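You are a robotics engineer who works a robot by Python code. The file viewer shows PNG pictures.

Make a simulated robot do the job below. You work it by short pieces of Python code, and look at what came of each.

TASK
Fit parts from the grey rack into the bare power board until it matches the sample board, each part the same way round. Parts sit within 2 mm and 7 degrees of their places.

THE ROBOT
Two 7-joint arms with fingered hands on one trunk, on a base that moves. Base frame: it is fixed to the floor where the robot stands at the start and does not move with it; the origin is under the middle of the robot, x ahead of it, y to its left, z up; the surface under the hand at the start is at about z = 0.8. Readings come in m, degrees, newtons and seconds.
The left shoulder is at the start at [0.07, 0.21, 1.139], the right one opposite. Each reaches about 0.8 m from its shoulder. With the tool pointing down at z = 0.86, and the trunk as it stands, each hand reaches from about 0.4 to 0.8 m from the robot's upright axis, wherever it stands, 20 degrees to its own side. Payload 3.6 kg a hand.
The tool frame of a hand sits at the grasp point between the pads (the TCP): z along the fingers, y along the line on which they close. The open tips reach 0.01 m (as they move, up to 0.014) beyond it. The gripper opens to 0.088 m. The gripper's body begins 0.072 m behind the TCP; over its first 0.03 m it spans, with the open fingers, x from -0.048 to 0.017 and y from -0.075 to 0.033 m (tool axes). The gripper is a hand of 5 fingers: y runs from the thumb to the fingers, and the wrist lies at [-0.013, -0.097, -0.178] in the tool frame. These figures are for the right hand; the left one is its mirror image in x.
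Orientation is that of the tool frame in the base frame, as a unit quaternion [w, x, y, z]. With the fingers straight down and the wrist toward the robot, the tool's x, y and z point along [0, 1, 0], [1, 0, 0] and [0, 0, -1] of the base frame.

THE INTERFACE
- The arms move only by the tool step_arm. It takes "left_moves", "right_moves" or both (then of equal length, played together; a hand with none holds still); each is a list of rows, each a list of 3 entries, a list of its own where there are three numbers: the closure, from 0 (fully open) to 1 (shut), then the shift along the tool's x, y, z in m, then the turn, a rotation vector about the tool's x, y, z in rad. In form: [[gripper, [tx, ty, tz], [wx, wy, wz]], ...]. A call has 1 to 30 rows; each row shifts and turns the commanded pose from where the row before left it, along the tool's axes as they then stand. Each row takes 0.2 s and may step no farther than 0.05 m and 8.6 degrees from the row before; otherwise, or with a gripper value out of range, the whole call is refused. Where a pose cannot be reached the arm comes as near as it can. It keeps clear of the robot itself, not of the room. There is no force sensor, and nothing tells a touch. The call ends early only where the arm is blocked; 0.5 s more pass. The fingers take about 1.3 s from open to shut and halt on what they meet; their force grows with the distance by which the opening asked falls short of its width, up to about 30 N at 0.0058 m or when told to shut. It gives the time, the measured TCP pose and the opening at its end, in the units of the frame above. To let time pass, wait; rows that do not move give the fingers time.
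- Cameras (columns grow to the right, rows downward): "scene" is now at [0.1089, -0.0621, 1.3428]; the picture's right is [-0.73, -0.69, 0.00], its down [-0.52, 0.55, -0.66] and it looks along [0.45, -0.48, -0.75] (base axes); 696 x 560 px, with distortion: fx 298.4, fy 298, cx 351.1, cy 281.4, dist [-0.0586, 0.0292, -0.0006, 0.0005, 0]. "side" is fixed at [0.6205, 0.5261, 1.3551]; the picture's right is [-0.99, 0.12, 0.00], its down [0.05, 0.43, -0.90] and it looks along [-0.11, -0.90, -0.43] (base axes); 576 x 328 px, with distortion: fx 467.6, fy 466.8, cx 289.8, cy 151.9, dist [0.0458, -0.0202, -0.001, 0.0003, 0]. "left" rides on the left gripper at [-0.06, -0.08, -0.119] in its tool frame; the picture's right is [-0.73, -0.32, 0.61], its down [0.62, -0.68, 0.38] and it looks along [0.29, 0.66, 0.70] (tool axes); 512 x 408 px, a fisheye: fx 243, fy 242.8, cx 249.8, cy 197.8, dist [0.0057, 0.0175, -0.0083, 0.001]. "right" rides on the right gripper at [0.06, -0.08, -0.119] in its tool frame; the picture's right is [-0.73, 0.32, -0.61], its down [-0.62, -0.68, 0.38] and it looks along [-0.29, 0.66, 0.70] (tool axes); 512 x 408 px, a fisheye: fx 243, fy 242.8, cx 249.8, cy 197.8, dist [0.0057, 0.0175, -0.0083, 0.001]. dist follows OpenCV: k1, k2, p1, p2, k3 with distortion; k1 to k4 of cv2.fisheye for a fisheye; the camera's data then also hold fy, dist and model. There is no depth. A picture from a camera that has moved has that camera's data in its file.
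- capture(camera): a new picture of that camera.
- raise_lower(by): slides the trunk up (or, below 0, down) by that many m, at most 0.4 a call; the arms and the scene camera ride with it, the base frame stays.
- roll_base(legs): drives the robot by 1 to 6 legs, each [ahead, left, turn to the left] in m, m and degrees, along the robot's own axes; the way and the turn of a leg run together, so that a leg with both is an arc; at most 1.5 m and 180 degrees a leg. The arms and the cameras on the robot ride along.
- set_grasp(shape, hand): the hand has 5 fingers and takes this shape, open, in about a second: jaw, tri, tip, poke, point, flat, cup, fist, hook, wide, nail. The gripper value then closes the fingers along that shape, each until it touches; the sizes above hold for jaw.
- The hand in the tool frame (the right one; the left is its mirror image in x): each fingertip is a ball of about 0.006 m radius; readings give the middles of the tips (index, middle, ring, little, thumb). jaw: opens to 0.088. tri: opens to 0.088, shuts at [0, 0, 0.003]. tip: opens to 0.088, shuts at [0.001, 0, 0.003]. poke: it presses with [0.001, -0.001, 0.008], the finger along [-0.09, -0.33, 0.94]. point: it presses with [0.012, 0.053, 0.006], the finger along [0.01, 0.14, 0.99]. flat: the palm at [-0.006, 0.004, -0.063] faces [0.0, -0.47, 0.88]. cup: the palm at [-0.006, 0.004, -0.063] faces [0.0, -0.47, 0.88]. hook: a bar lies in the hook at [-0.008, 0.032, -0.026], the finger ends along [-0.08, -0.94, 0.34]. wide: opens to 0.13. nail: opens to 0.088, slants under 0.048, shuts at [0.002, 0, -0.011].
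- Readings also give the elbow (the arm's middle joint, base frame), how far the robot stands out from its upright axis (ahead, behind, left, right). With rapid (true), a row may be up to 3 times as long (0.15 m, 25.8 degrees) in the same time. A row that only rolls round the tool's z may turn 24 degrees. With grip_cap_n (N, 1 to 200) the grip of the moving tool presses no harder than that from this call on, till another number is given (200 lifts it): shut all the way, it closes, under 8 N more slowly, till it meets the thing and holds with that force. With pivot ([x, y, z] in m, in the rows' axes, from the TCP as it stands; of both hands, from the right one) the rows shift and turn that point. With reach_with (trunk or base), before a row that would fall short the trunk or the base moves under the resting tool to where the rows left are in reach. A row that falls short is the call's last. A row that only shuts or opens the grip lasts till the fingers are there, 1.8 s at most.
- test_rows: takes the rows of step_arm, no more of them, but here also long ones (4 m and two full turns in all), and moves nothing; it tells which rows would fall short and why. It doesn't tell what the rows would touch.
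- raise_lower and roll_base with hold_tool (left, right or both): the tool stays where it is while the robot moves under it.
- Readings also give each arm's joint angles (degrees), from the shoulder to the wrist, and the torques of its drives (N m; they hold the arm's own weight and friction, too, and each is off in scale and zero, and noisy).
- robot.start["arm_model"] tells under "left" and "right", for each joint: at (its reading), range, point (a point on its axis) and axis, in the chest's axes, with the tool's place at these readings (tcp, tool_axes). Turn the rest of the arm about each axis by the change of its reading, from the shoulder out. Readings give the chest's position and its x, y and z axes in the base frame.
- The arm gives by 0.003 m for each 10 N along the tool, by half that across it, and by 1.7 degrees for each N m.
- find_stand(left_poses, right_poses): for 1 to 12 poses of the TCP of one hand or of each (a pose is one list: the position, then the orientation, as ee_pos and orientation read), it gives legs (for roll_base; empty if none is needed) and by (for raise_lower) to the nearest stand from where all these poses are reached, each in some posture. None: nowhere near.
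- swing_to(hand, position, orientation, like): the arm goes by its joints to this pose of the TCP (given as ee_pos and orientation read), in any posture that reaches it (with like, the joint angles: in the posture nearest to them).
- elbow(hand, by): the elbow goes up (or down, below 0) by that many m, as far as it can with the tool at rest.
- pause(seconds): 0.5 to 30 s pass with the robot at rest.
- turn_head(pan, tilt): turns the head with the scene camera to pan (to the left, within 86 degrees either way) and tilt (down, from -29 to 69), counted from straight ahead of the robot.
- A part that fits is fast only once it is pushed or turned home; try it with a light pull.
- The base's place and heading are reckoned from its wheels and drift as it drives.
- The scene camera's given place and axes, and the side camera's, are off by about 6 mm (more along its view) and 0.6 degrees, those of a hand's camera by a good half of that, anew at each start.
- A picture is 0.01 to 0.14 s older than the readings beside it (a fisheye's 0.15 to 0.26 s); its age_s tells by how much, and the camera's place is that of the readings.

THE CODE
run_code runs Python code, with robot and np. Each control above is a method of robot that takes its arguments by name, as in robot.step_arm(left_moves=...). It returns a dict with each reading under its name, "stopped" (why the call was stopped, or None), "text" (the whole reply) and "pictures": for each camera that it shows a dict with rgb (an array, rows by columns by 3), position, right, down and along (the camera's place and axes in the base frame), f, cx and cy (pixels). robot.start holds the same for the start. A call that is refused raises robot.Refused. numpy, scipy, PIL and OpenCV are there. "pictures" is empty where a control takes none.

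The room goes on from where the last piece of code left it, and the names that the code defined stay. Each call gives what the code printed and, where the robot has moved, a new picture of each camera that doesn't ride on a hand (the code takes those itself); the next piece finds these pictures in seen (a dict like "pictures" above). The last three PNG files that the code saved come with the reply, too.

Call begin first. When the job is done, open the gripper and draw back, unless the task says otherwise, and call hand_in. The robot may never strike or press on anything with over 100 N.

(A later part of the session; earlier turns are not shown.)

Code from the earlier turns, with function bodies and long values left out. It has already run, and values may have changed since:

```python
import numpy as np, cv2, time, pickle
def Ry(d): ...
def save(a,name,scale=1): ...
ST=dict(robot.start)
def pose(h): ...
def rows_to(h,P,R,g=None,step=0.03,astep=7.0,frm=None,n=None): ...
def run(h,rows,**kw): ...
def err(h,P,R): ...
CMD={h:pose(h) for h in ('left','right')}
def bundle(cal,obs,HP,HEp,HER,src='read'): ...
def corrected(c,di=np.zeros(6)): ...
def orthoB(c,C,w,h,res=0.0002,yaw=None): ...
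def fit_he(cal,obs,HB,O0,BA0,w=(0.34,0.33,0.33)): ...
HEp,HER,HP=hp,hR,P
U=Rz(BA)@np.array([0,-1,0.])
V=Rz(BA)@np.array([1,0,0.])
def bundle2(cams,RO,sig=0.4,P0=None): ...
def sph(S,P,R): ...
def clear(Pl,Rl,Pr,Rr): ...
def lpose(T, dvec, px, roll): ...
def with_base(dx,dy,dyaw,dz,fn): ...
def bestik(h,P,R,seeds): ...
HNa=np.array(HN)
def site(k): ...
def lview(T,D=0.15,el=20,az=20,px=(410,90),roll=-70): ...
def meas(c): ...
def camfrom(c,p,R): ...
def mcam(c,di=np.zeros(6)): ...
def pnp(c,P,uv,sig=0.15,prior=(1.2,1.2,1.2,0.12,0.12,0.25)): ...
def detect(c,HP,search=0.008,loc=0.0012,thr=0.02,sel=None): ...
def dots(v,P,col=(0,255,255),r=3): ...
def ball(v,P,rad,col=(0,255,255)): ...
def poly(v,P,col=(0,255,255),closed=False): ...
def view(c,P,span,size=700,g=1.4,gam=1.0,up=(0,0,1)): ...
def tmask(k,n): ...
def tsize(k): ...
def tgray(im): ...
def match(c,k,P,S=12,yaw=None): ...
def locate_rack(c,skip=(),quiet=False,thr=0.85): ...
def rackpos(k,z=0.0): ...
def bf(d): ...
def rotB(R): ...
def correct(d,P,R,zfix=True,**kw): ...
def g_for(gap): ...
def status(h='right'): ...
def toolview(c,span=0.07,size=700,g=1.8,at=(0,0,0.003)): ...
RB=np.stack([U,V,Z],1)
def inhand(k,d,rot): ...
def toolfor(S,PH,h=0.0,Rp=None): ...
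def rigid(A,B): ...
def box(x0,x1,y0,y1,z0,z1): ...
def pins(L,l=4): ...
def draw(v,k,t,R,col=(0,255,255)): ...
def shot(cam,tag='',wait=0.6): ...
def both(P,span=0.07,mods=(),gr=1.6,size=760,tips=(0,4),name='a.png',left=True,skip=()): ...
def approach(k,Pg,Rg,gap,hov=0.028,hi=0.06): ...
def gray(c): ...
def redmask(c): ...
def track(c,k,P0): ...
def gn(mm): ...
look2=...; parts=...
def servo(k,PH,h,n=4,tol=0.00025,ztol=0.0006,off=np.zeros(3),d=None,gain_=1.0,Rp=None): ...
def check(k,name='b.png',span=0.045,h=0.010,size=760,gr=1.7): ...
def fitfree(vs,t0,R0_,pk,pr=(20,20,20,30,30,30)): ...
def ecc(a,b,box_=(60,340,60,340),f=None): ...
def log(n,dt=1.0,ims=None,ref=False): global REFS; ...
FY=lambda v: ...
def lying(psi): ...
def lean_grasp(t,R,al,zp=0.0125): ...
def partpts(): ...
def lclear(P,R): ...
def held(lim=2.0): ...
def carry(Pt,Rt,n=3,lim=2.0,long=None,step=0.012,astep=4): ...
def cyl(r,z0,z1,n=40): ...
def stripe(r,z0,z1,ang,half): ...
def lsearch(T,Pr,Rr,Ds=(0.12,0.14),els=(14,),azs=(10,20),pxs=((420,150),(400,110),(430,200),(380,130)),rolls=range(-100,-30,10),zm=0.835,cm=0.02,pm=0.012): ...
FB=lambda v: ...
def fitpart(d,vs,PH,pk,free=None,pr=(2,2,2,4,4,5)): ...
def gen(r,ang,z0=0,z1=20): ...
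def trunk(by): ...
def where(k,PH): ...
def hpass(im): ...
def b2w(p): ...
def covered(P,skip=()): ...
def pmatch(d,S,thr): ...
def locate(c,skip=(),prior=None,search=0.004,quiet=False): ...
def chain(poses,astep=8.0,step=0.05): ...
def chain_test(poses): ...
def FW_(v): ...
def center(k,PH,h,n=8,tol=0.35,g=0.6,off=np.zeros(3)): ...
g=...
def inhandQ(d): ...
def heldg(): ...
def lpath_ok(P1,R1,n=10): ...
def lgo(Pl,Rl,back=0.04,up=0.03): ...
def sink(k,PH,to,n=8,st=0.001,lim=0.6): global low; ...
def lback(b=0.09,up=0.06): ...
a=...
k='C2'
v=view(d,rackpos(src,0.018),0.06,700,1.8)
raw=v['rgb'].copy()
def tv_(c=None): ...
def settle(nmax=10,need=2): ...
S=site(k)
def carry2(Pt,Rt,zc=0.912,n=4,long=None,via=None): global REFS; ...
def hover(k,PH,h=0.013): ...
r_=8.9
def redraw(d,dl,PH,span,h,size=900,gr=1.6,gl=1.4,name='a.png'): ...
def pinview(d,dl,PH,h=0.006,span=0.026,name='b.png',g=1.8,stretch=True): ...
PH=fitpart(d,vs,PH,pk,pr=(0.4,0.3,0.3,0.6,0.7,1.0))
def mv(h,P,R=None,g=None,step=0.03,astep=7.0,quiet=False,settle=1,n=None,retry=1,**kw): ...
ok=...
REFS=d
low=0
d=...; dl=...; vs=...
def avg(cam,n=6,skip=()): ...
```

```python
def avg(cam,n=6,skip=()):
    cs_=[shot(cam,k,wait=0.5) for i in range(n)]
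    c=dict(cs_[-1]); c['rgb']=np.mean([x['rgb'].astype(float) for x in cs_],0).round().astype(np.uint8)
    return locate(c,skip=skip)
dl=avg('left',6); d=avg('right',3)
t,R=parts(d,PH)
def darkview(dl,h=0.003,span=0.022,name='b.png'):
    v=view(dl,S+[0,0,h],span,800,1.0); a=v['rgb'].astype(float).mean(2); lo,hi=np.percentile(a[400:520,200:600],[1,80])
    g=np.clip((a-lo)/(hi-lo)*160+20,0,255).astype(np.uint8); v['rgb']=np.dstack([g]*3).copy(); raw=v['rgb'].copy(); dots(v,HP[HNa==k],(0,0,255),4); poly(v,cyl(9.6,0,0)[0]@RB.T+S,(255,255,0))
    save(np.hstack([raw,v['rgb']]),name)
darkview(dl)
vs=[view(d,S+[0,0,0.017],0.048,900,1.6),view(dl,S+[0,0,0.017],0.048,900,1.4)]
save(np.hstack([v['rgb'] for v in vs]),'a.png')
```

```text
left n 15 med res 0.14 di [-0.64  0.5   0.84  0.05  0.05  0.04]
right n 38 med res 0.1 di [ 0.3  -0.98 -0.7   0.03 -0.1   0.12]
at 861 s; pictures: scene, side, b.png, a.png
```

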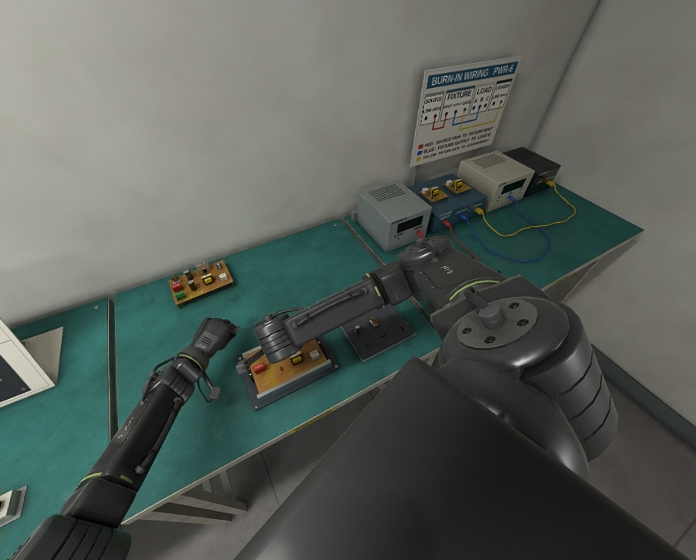

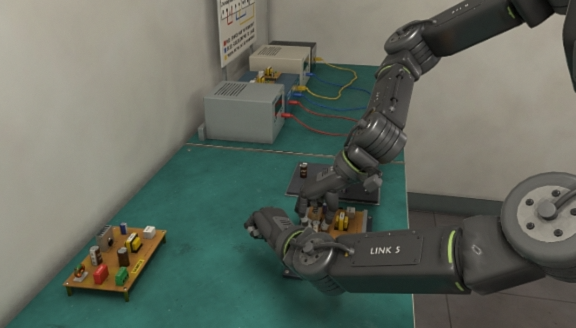

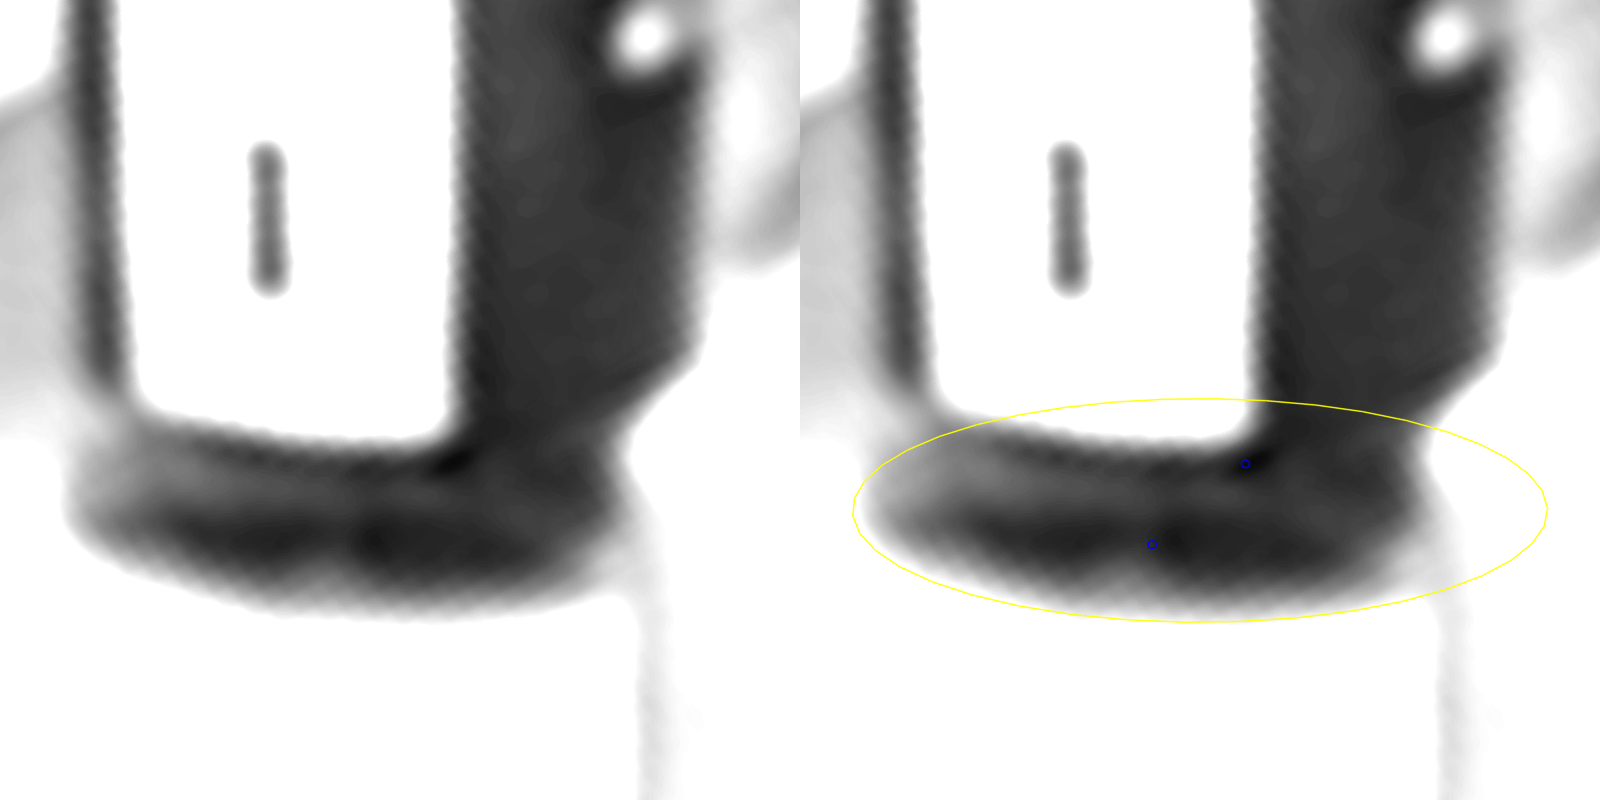

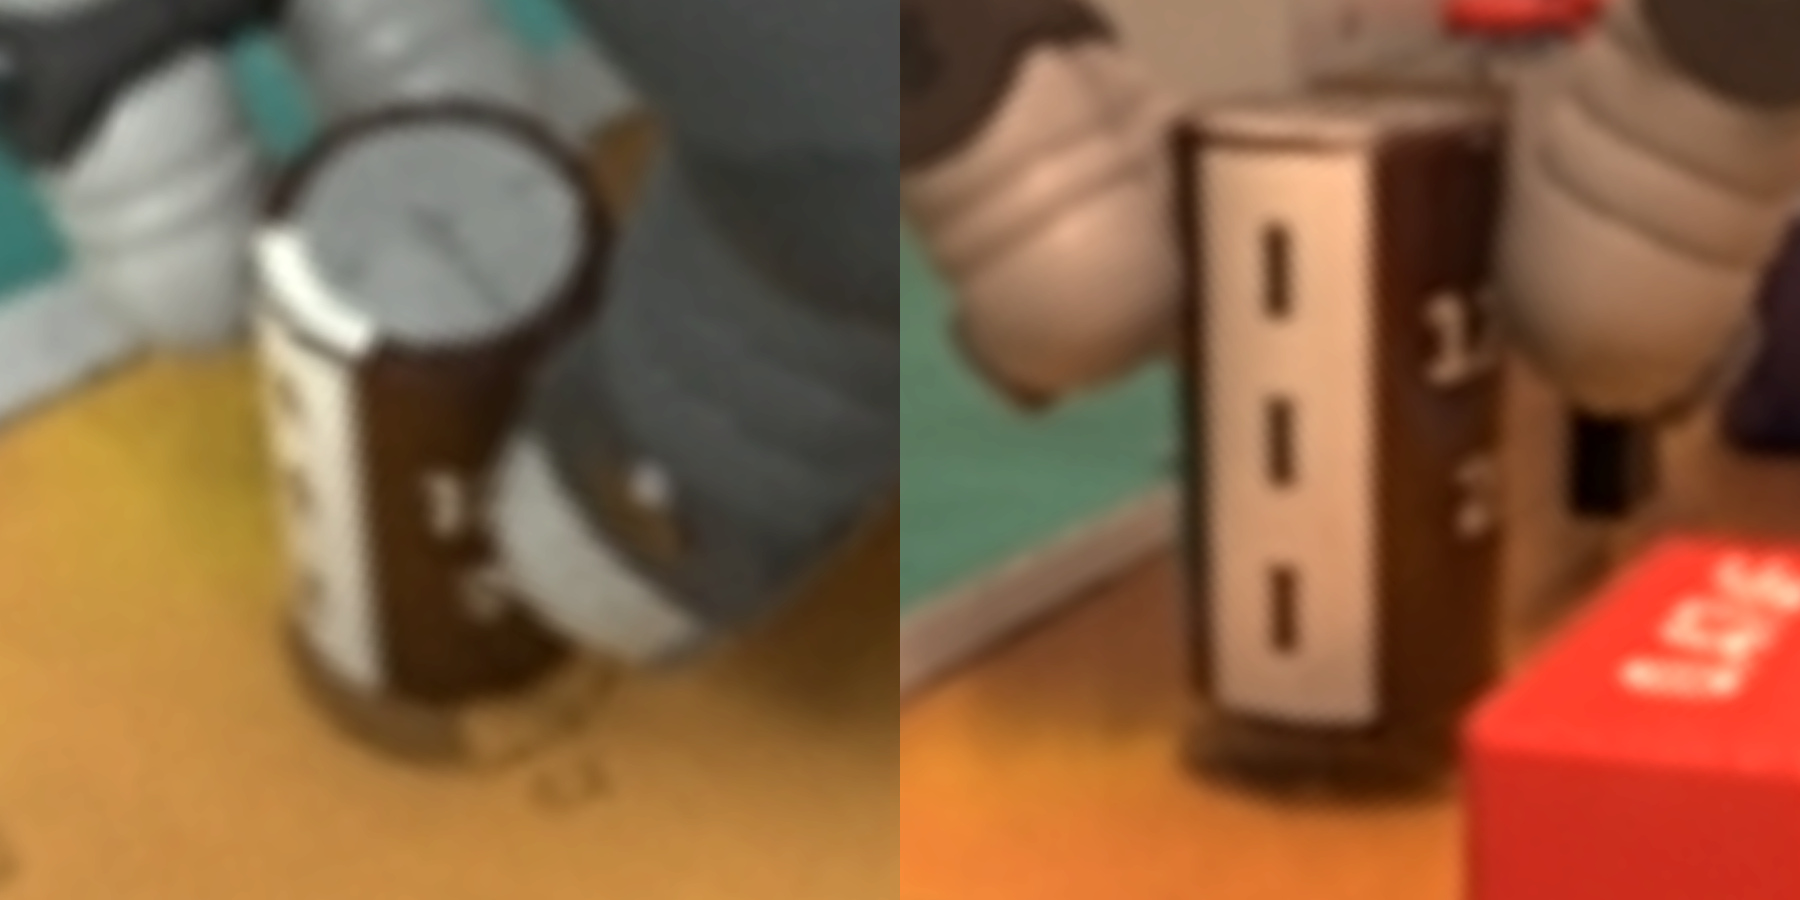

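```python
pk=[(0,(0,0,30.5),(441,231)),(0,gen(r_,212),(358,400)),(0,gen(r_,212),(383,680)),(0,('sil',r_),(256,330)),(0,('sil',r_),(294,630)),(0,('rim',r_,0.5),(450,708),6),
    (1,('sil',r_),(273,160),3),(1,('sil',r_),(289,680),3),(1,('sil',r_),(607,200),4),(1,('sil',r_),(604,640),4),
    (1,gen(r_,148),(298,200),4),(1,gen(r_,148),(318,690),4),(1,gen(r_,212),(473,200),3),(1,gen(r_,212),(481,700),3),
    (1,gen(r_,180),(376,270),2),(1,gen(r_,180),(380,443),2),(1,gen(r_,180),(384,610),2),(1,('rim',r_,0.5),(440,727),3)]
PH2=fitpart(d,vs,PH,pk,pr=(1.5,1.5,3,3,3,3))
t,R=parts(d,PH2); print(bf(t-S),rotB(R@RB.T))
for x in(-3.75,3.75): print('pin tip',bf(t+R@np.array([x,0,-4])*1e-3-S-U*x*1e-3))
redraw(d,dl,PH2,0.048,0.017)
```

```text
change [ 0.37 -0.34  1.64 -0.69 -1.73 -0.27] sd [0.2  0.14 0.17 0.35 0.52 0.62] res [-1.1 -0.1  0.1 -0.7  1.8  1.1  0.9 -1.6 -1.4 -1.  -2.   0.  -1.4  0.5  0.2  0.1  0.1 -0.  -0.1]
[0.21 0.13 4.04] [-0.49 -1.31 -0.24]
pin tip [ 0.3   0.11 -0.04]
pin tip [0.3  0.08 0.13]
at 861 s; pictures: a.png
```

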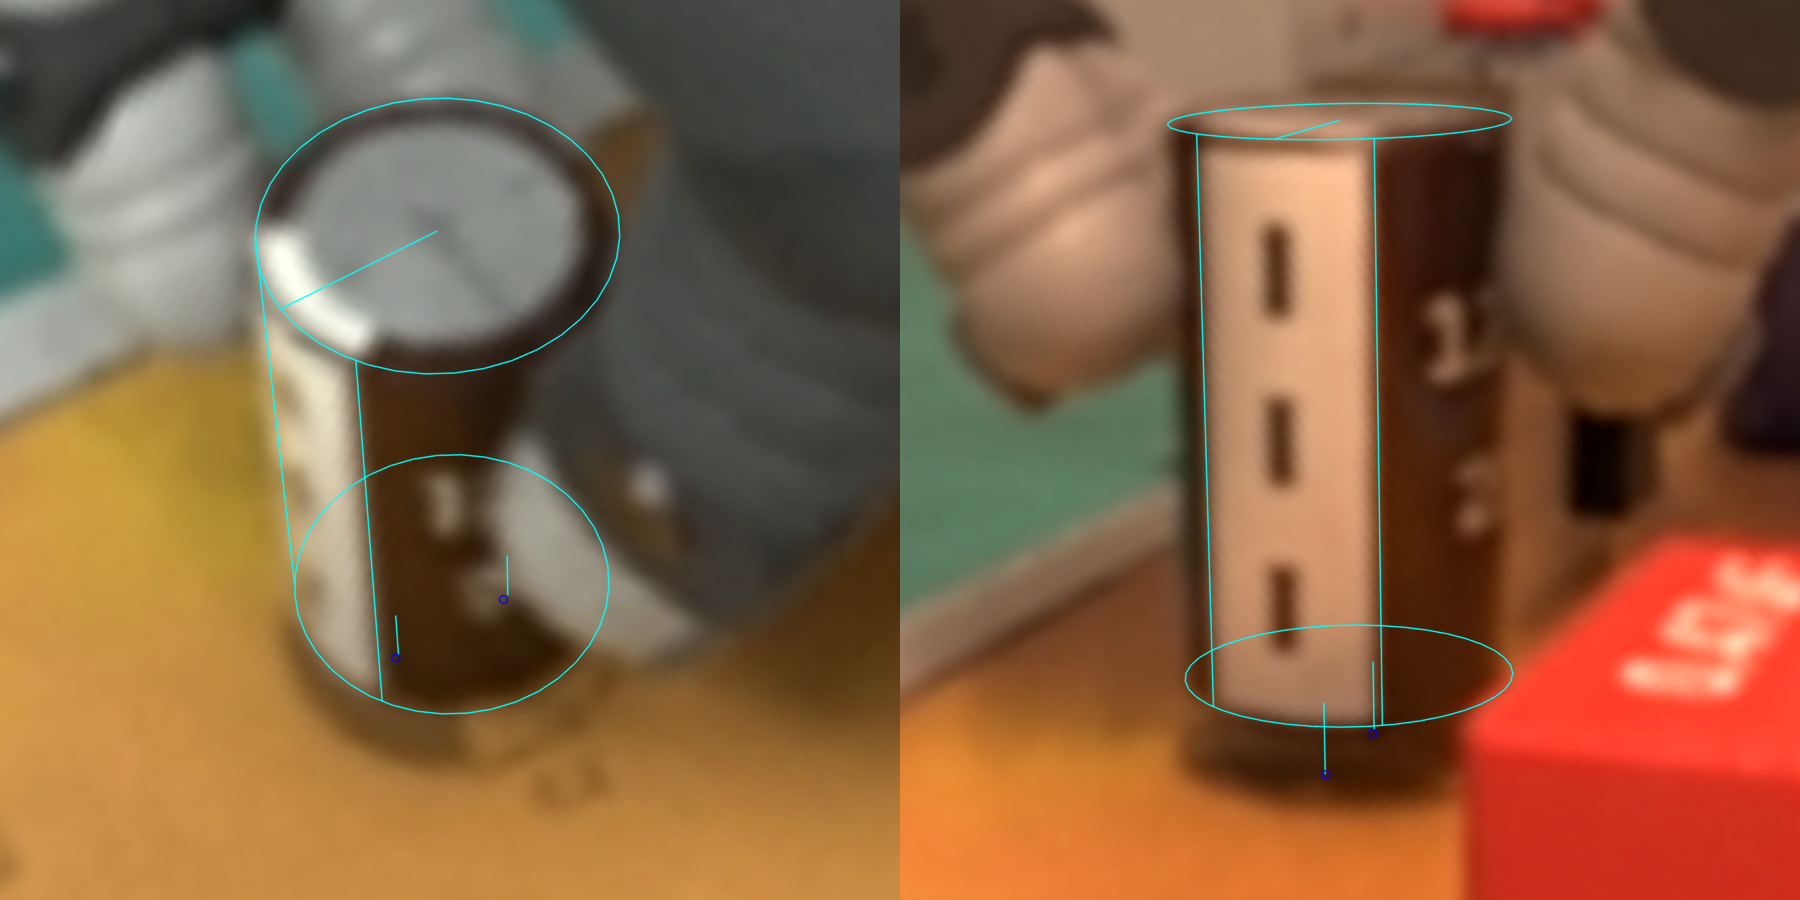

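```python
REF0=REFS
def slide(du,dv,dz=0.0):
    mv('right',CMD['right'][0]+(U*du+V*dv+np.array([0,0,dz]))*1e-3,CMD['right'][1],step=0.0004,quiet=True)
    return where(k,PH)
d,e=slide(0,-0.8)
dl=locate(shot('left',k,wait=0),skip=(k,))
darkview(dl); redraw(d,dl,PH,0.048,0.017,size=760)
```

```text
part [ 0.3  -0.58  1.79] [0.29 0.37 0.04] n 38 gap 0.0127 slip (array([-0.37, -0.81]), 0.2)
left n 18 med res 0.22 di [-0.61  0.42  0.8   0.06  0.07  0.  ]
at 863 s; pictures: scene, side, b.png, a.png
```

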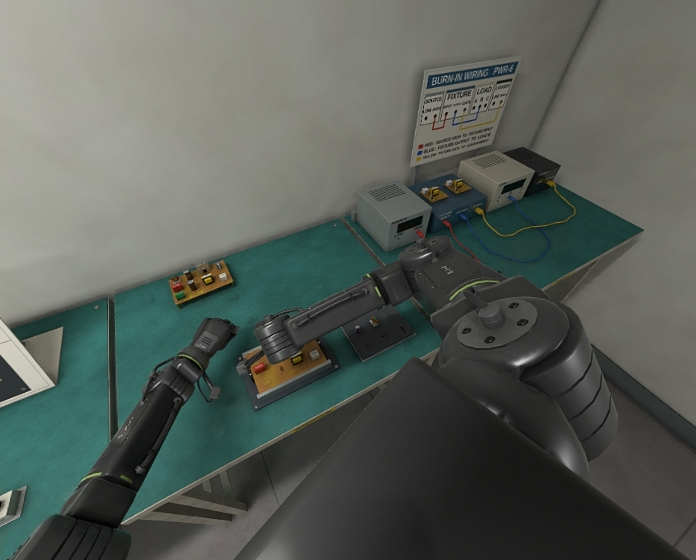

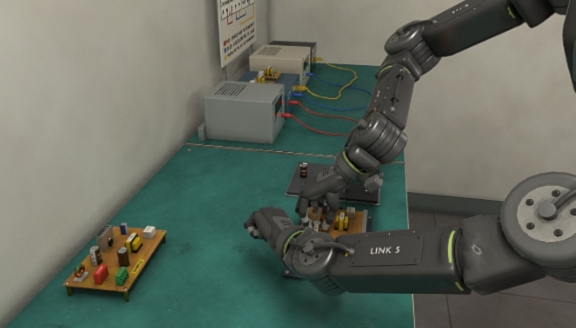

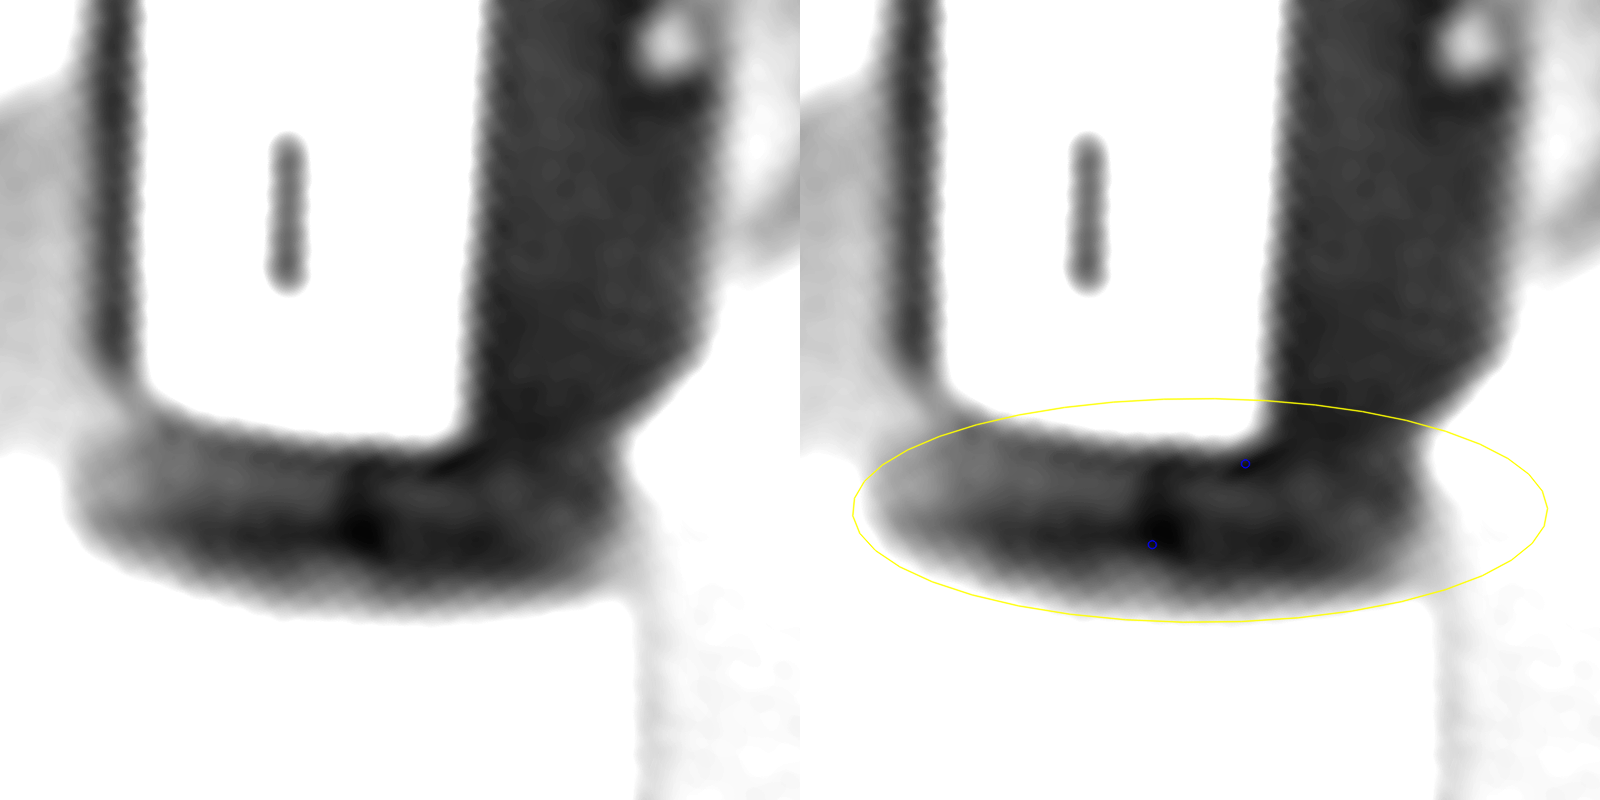

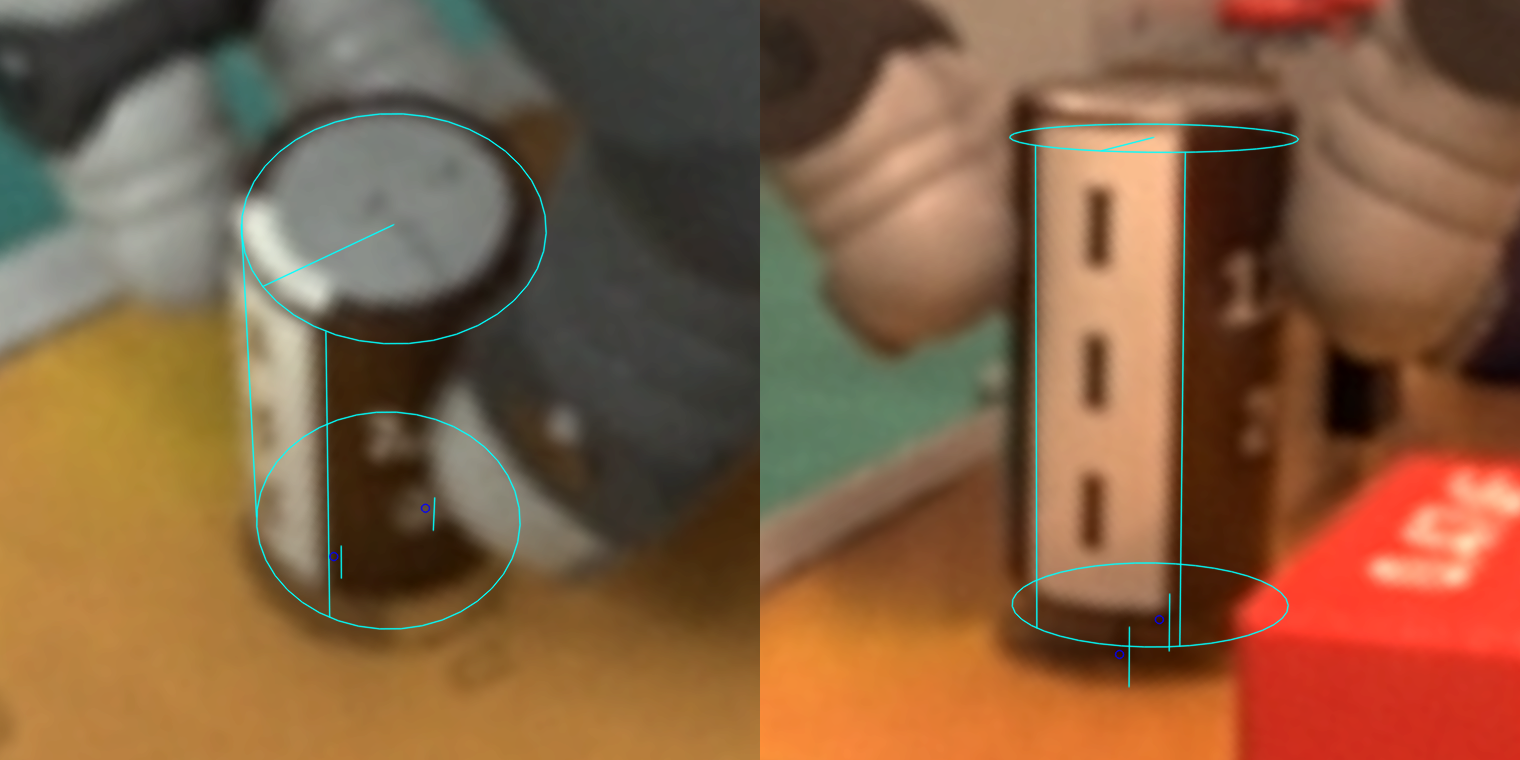

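```python
trunk(0.004); low-=0.004
d,e=where(k,PH); status()
res=lsearch(S+[0,0,0.010],*CMD['right'],Ds=(0.12,0.14,0.16),els=(12,16,20),azs=(55,65,75,85),pxs=((400,110),(380,80)),rolls=range(-90,-40,10),cm=0.02,pm=0.012)
for r0_ in res[:40]: print(r0_)
```

```text
part [ 0.02 -0.67  5.79] [0.28 0.33 0.03] n 38 gap 0.0127 slip (array([-0.31, -0.54]), -0.1)
gap 0.0127 tips [[8.0, 12.8, 3.9], [-8.6, 12.8, 4.3], [-0.1, -13.0, 2.8]]
(0.12, 12, 55, (380, 80), -70, 0.022, 0.845, 0.013, array([  27.,    3.,  -63.,   64.,  109.,   26., -101.]), 25)
(0.12, 12, 65, (400, 110), -80, 0.026, 0.842, 0.018, array([ 22.,   2., -62.,  65., 101.,  35., -87.]), 24)
(0.12, 12, 65, (380, 80), -70, 0.021, 0.845, 0.019, array([  22.,    1.,  -62.,   68.,  111.,   38., -106.]), 24)
(0.12, 12, 75, (400, 110), -80, 0.025, 0.842, 0.024, array([ 19.,  -1., -61.,  67., 102.,  46., -92.]), 22)
(0.12, 12, 85, (400, 110), -80, 0.024, 0.842, 0.023, array([ 15.,  -5., -59.,  66.,  99.,  56., -93.]), 17)
(0.12, 16, 55, (400, 110), -80, 0.024, 0.845, 0.019, array([ 27.,   3., -63.,  63., 107.,  23., -91.]), 25)
(0.12, 16, 65, (400, 110), -80, 0.023, 0.845, 0.024, array([ 23.,   2., -62.,  67., 111.,  34., -98.]), 24)
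(0.12, 20, 55, (400, 110), -80, 0.021, 0.847, 0.023, array([  31.,    4.,  -68.,   65.,  123.,   26., -103.]), 27)
(0.14, 12, 55, (380, 80), -70, 0.034, 0.849, 0.028, array([  25.,    7.,  -63.,   71.,  113.,   27., -106.]), 29)
(0.14, 12, 55, (380, 80), -60, 0.023, 0.849, 0.028, array([  24.,    6.,  -63.,   72.,  106.,   27., -110.]), 29)
(0.14, 12, 55, (400, 110), -80, 0.035, 0.846, 0.027, array([ 22.,   6., -58.,  67.,  93.,  22., -81.]), 28)
(0.14, 12, 55, (400, 110), -70, 0.025, 0.848, 0.027, array([ 22.,   6., -59.,  69.,  86.,  22., -85.]), 28)
(0.14, 12, 65, (400, 110), -80, 0.035, 0.846, 0.035, array([ 18.,   4., -59.,  72., 101.,  34., -91.]), 27)
(0.14, 12, 65, (400, 110), -70, 0.024, 0.848, 0.034, array([ 18.,   5., -60.,  73.,  97.,  34., -97.]), 27)
(0.14, 12, 65, (380, 80), -70, 0.029, 0.849, 0.035, array([  19.,    4.,  -60.,   74.,  112.,   38., -111.]), 27)
(0.14, 12, 75, (400, 110), -80, 0.033, 0.846, 0.033, array([ 14.,   1., -59.,  73., 101.,  45., -95.]), 24)
(0.14, 12, 75, (380, 80), -70, 0.023, 0.849, 0.034, array([  14.,    0.,  -59.,   75.,  108.,   48., -112.]), 23)
(0.14, 12, 85, (400, 110), -80, 0.024, 0.846, 0.029, array([ 10.,  -4., -57.,  72.,  97.,  55., -96.]), 19)
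(0.14, 16, 55, (380, 80), -70, 0.03, 0.854, 0.034, array([  29.,    8.,  -69.,   73.,  127.,   31., -114.]), 31)
(0.14, 16, 55, (400, 110), -70, 0.022, 0.858, 0.033, array([  25.,    7.,  -63.,   72.,  106.,   24., -101.]), 30)
(0.14, 16, 55, (400, 110), -80, 0.033, 0.85, 0.033, array([ 25.,   7., -61.,  70., 112.,  23., -98.]), 29)
(0.14, 16, 55, (380, 80), -80, 0.04, 0.836, 0.03, array([ 24.,   6., -60.,  71., -47., -26.,  61.]), 28)
(0.14, 16, 65, (400, 110), -80, 0.031, 0.85, 0.039, array([  19.,    5.,  -59.,   74.,  113.,   34., -103.]), 27)
(0.14, 16, 65, (380, 80), -80, 0.031, 0.836, 0.037, array([ 16.,   2., -53.,  75., -55., -35.,  60.]), 24)
(0.14, 16, 75, (400, 110), -80, 0.024, 0.85, 0.034, array([  15.,    1.,  -58.,   75.,  109.,   45., -104.]), 24)
(0.14, 16, 75, (380, 80), -80, 0.024, 0.836, 0.033, array([  14.,    0.,  -56.,   76.,  120.,   48., -114.]), 23)
(0.14, 16, 85, (380, 80), -80, 0.023, 0.836, 0.028, array([  10.,   -5.,  -54.,   75.,  112.,   57., -111.]), 18)
(0.14, 20, 55, (400, 110), -70, 0.02, 0.868, 0.039, array([  31.,    9.,  -71.,   73.,  122.,   29., -110.]), 31)
(0.14, 20, 55, (400, 110), -90, 0.041, 0.836, 0.029, array([ 25.,   6., -60.,  71., -47., -24.,  69.]), 29)
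(0.14, 20, 55, (380, 80), -80, 0.034, 0.84, 0.031, array([ 27.,   7., -63.,  73., -36., -31.,  53.]), 29)
(0.14, 20, 55, (400, 110), -80, 0.031, 0.854, 0.036, array([ 24.,   6., -59.,  72., -53., -23.,  64.]), 28)
(0.14, 20, 55, (380, 80), -70, 0.021, 0.858, 0.038, array([ 26.,   6., -61.,  74., -43., -29.,  47.]), 28)
(0.14, 20, 65, (400, 110), -80, 0.021, 0.854, 0.04, array([  21.,    5.,  -61.,   76.,  124.,   37., -113.]), 28)
(0.14, 20, 65, (400, 110), -90, 0.033, 0.836, 0.037, array([ 16.,   2., -53.,  75., -54., -32.,  67.]), 25)
(0.14, 20, 65, (380, 80), -80, 0.021, 0.84, 0.038, array([ 19.,   3., -56.,  76., -45., -40.,  53.]), 25)
(0.14, 20, 75, (400, 110), -90, 0.025, 0.836, 0.033, array([  14.,    1.,  -56.,   76.,  120.,   46., -107.]), 23)
(0.14, 20, 85, (400, 110), -90, 0.023, 0.836, 0.027, array([  10.,   -4.,  -55.,   76.,  113.,   56., -104.]), 19)
(0.16, 12, 55, (380, 80), -70, 0.044, 0.854, 0.045, array([  23.,   11.,  -64.,   77.,  116.,   29., -108.]), 33)
(0.16, 12, 55, (380, 80), -60, 0.034, 0.853, 0.045, array([  20.,    9.,  -60.,   78.,  107.,   26., -114.]), 32)
(0.16, 12, 55, (400, 110), -80, 0.045, 0.85, 0.045, array([ 19.,   8., -56.,  74.,  96.,  20., -86.]), 31)
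at 864 s; pictures: scene, side
```

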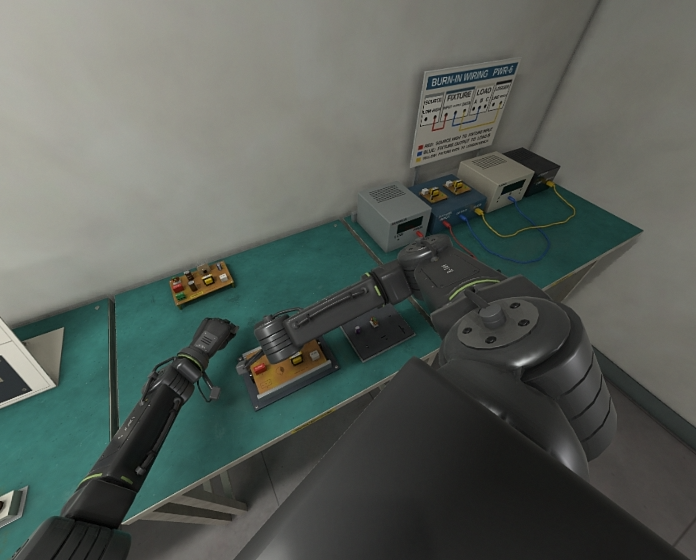

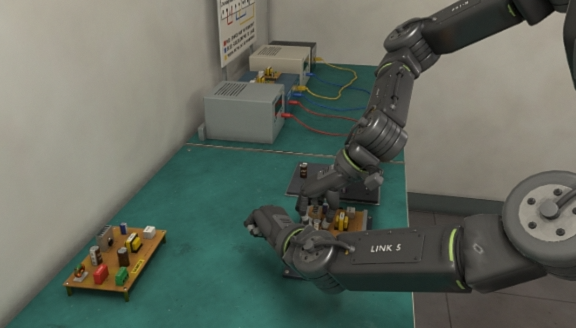

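```python
d=avg('right',3); dlA=avg('left',5)
T_=S+[0,0,0.010]
path=[lview(T_,0.15,16,30,(390,95),-75),lview(T_,0.15,16,45,(400,110),-75),lview(T_,0.15,15,60,(400,110),-75),lview(T_,0.14,12,75,(400,110),-80)]
for P_,R_ in path:
    m=lpath_ok(P_,R_); assert m[0]>0.015 and m[1]>0.01
    mv('left',P_,R_,step=0.015,astep=5)
dlB=avg('left',5)
vs=[view(d,S+[0,0,0.020],0.048,660,1.6),view(dlA,S+[0,0,0.020],0.048,660,1.4),view(dlB,S+[0,0,0.020],0.048,660,1.4)]
save(np.hstack([v['rgb'] for v in vs]),'a.png')
darkview(dlA,name='b.png'); darkview(dlB,name='c.png')
```

```text
right n 39 med res 0.1 di [-0.29 -0.8  -1.24 -0.07 -0.13  0.19]
left n 2 med res 0.16 di [-0.88  1.09  0.14  0.04  0.11 -0.05]
min clear hand/parts/z [0.032 0.035 0.855]
left cmd [ 0.5857 -0.1217  0.8669] read-cmd mm [-0.9  0.3  1.7] deg [-0.12  0.25  0.03] gap 0.0805 q [ 38   5 -65  54 -15  10  31]
min clear hand/parts/z [0.032 0.035 0.855]
left cmd [ 0.5647 -0.1024  0.8759] read-cmd mm [-1.6  0.7  2.5] deg [-0.03  0.06 -0.21] gap 0.0805 q [ 20   3 -45  69 -22   0  18]
min clear hand/parts/z [0.031 0.04  0.858]
left cmd [ 0.5397 -0.0834  0.8752] read-cmd mm [-2.5  1.2  1.8] deg [ 0.3   0.16 -0.11] gap 0.0805 q [ 16   6 -54  77 -73 -24  72]
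min clear hand/parts/z [0.032 0.033 0.846]
left cmd [ 0.517  -0.074   0.8615] read-cmd mm [-1.6  0.3  2.2] deg [-0.06  0.24  0.07] gap 0.0805 q [  9  -1 -52  74 -84 -40  83]
left n 22 med res 0.14 di [-1.6  -0.54  0.19 -0.06  0.04  0.1 ]
at 878 s; pictures: scene, side, a.png, b.png, c.png
```

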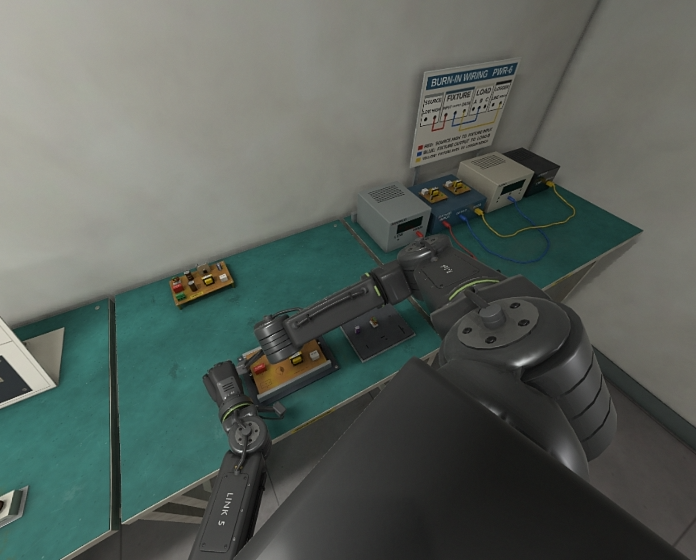

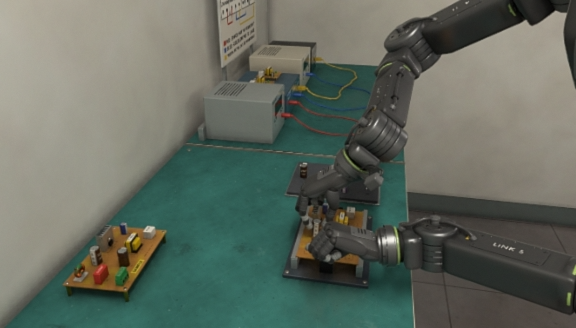

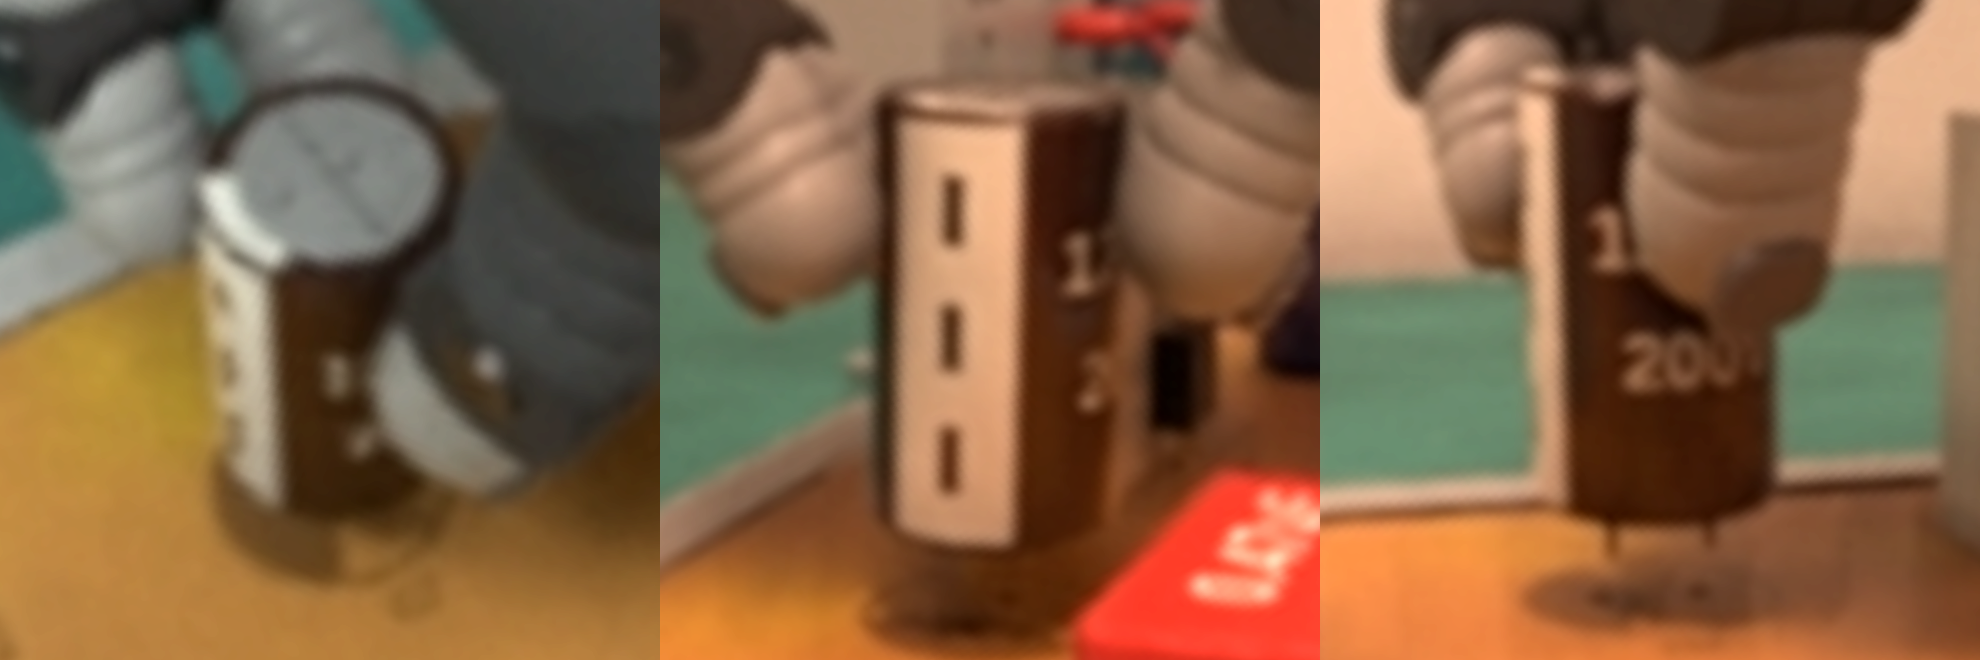

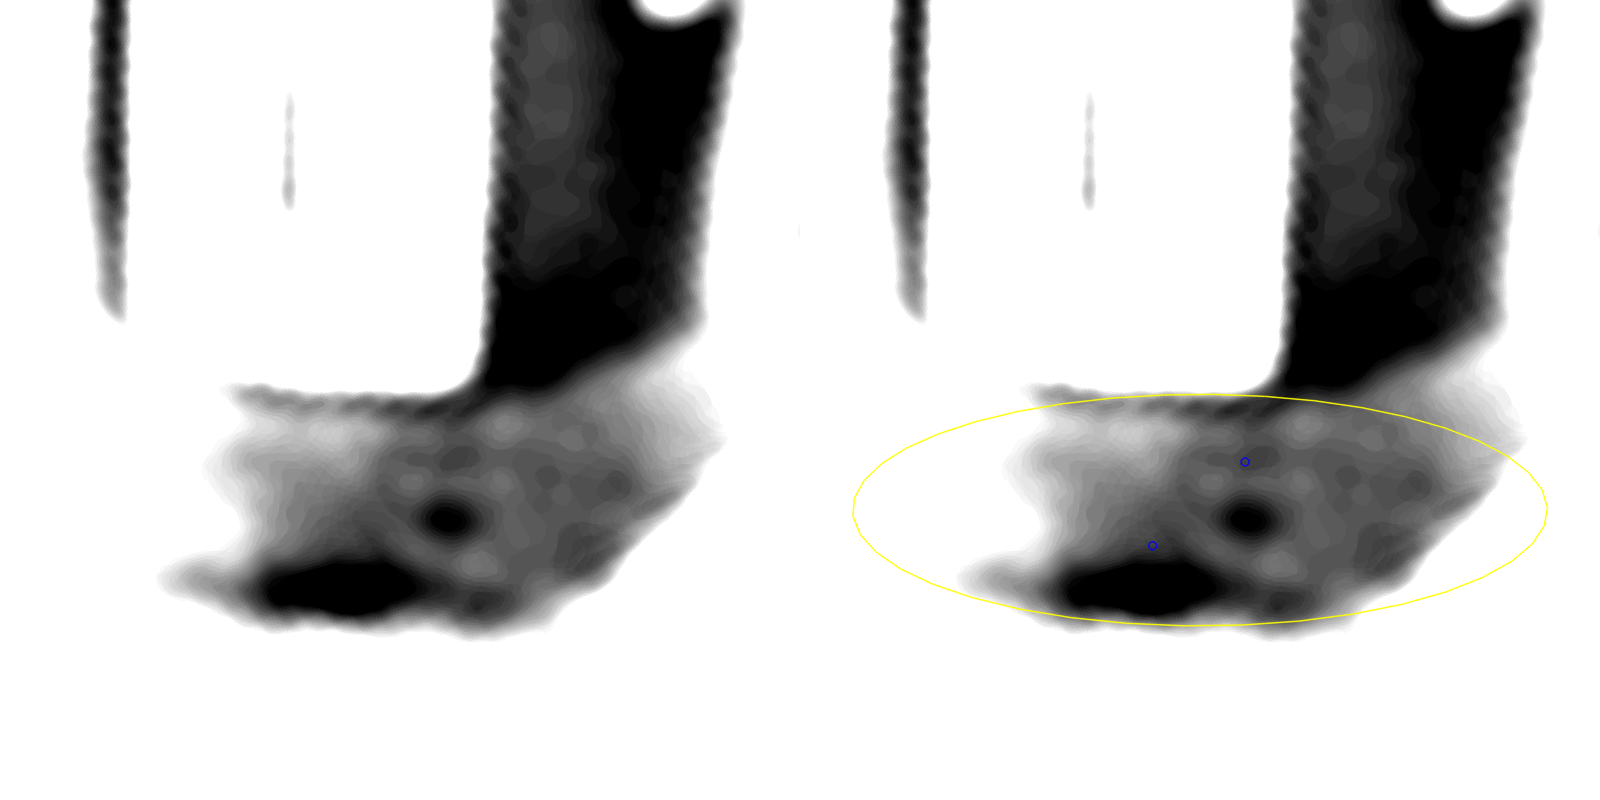

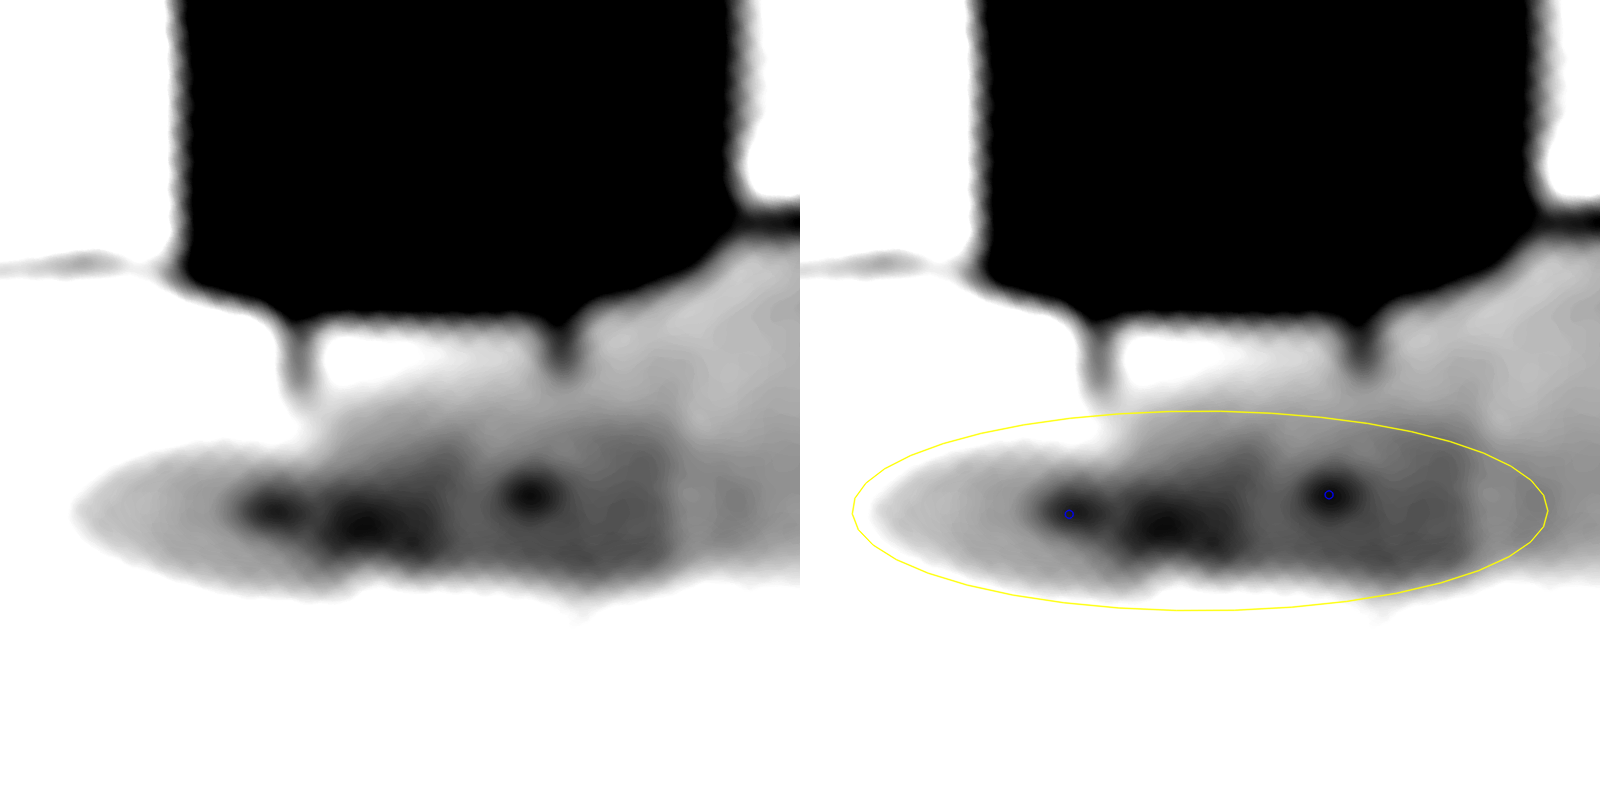

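```python
vs=[view(d,S+[0,0,0.020],0.048,660,1.6),view(dlA,S+[0,0,0.020],0.048,660,1.4),view(dlB,S+[0,0,0.020],0.048,660,1.4),view(dlB,S+[0,0,0.003],0.022,800,1.0)]
r_=8.8
pk=[(0,(0,0,30.5),(336,178),5),(0,gen(r_,212),(271,310)),(0,gen(r_,212),(286,495)),(0,('sil',r_),(198,260)),(0,('sil',r_),(224,465)),
    (1,('sil',r_),(217,130),3),(1,('sil',r_),(211,500),3),(1,('sil',r_),(468,150),4),(1,('sil',r_),(453,480),4),
    (1,gen(r_,180),(293,210),2),(1,gen(r_,180),(291,338),2),(1,gen(r_,180),(289,460),2),(1,gen(r_,212),(366,160),3),(1,gen(r_,212),(358,520),3),
    (2,gen(r_,212),(239,130),3),(2,gen(r_,212),(247,480),3),(2,('sil',r_),(457,360),3),(2,('sil',r_),(458,470),3),(2,('sil',r_),(200,100),4),(2,('sil',r_),(214,470),4),(2,('rim',r_,0.5),(340,522),3),
    (3,(-3.75,0,-4),(298,405),(3,12)),(3,(3.75,0,-4),(562,388),(3,12))]
PHold=PH
PH=fitpart(d,vs,PH,pk,pr=(2,2,3,4,4,4))
t,R=parts(d,PH); print(bf(t-S),rotB(R@RB.T))
for x in(-3.75,3.75): print('pin tip',bf(t+R@np.array([x,0,-4])*1e-3-S-U*x*1e-3))
for v in vs[:3]: draw(v,k,t,R); dots(v,HP[HNa==k],(0,0,255),3)
save(np.hstack([v['rgb'] for v in vs[:3]]),'a.png')
d=servo(k,PH,0.0065,n=1,tol=0.0003,d=d)
d,ok=center(k,PH,0.0053,n=8,tol=0.3,g=0.6)
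dl=avg('left',2); darkview(dl)
```

```text
change [ 0.68  0.72  1.63  1.76 -2.61 -0.8 ] sd [0.07 0.15 0.16 0.39 0.31 0.75] res [-0.8  0.2  0.5 -0.3  1.8  0.7 -0.2  1.2  0.8  0.1 -0.1 -0.   0.1 -0.  -0.2 -0.8  1.2  0.3  0.   0.5  1.   1.5 -0.5 -0.8 -0.4 -1.6]
[ 0.71 -0.04  7.41] [ 2.02 -2.3  -0.76]
pin tip [0.88 0.15 3.27]
pin tip [0.87 0.05 3.57]
 off [ 0.71 -0.04  0.91] [ 2.02 -2.3  -0.76] n 39 gap 0.0127
 off [ 0.06 -0.92  0.06] [-0.21  0.09 -0.13] n 38 gap 0.0127
 at [ 0.05 -0.96  6.59] [-0.22  0.08 -0.12] n 38 gap 0.0127
 at [ 0.06 -0.71  5.84] [-0.11 -0.01 -0.13] n 39 gap 0.0127
 at [-0.46  0.14  5.29] [-0.17  0.04 -0.12] n 37 gap 0.0127
 at [-0.46  0.16  5.29] [-0.2   0.06 -0.12] n 37 gap 0.0127
 at [ 0.54 -0.04  5.46] [-0.16  0.03 -0.13] n 38 gap 0.0127
 at [ 0.48 -0.05  5.47] [-0.16  0.03 -0.12] n 39 gap 0.0127
 at [-0.66  0.4   5.11] [-0.15  0.03 -0.11] n 38 gap 0.0127
 at [ 0.2  -0.07  4.84] [-0.15  0.04 -0.13] n 38 gap 0.0127
left n 20 med res 0.11 di [-1.5  -0.58  0.07 -0.07  0.1   0.07]
at 889 s; pictures: scene, side, a.png, b.png
```

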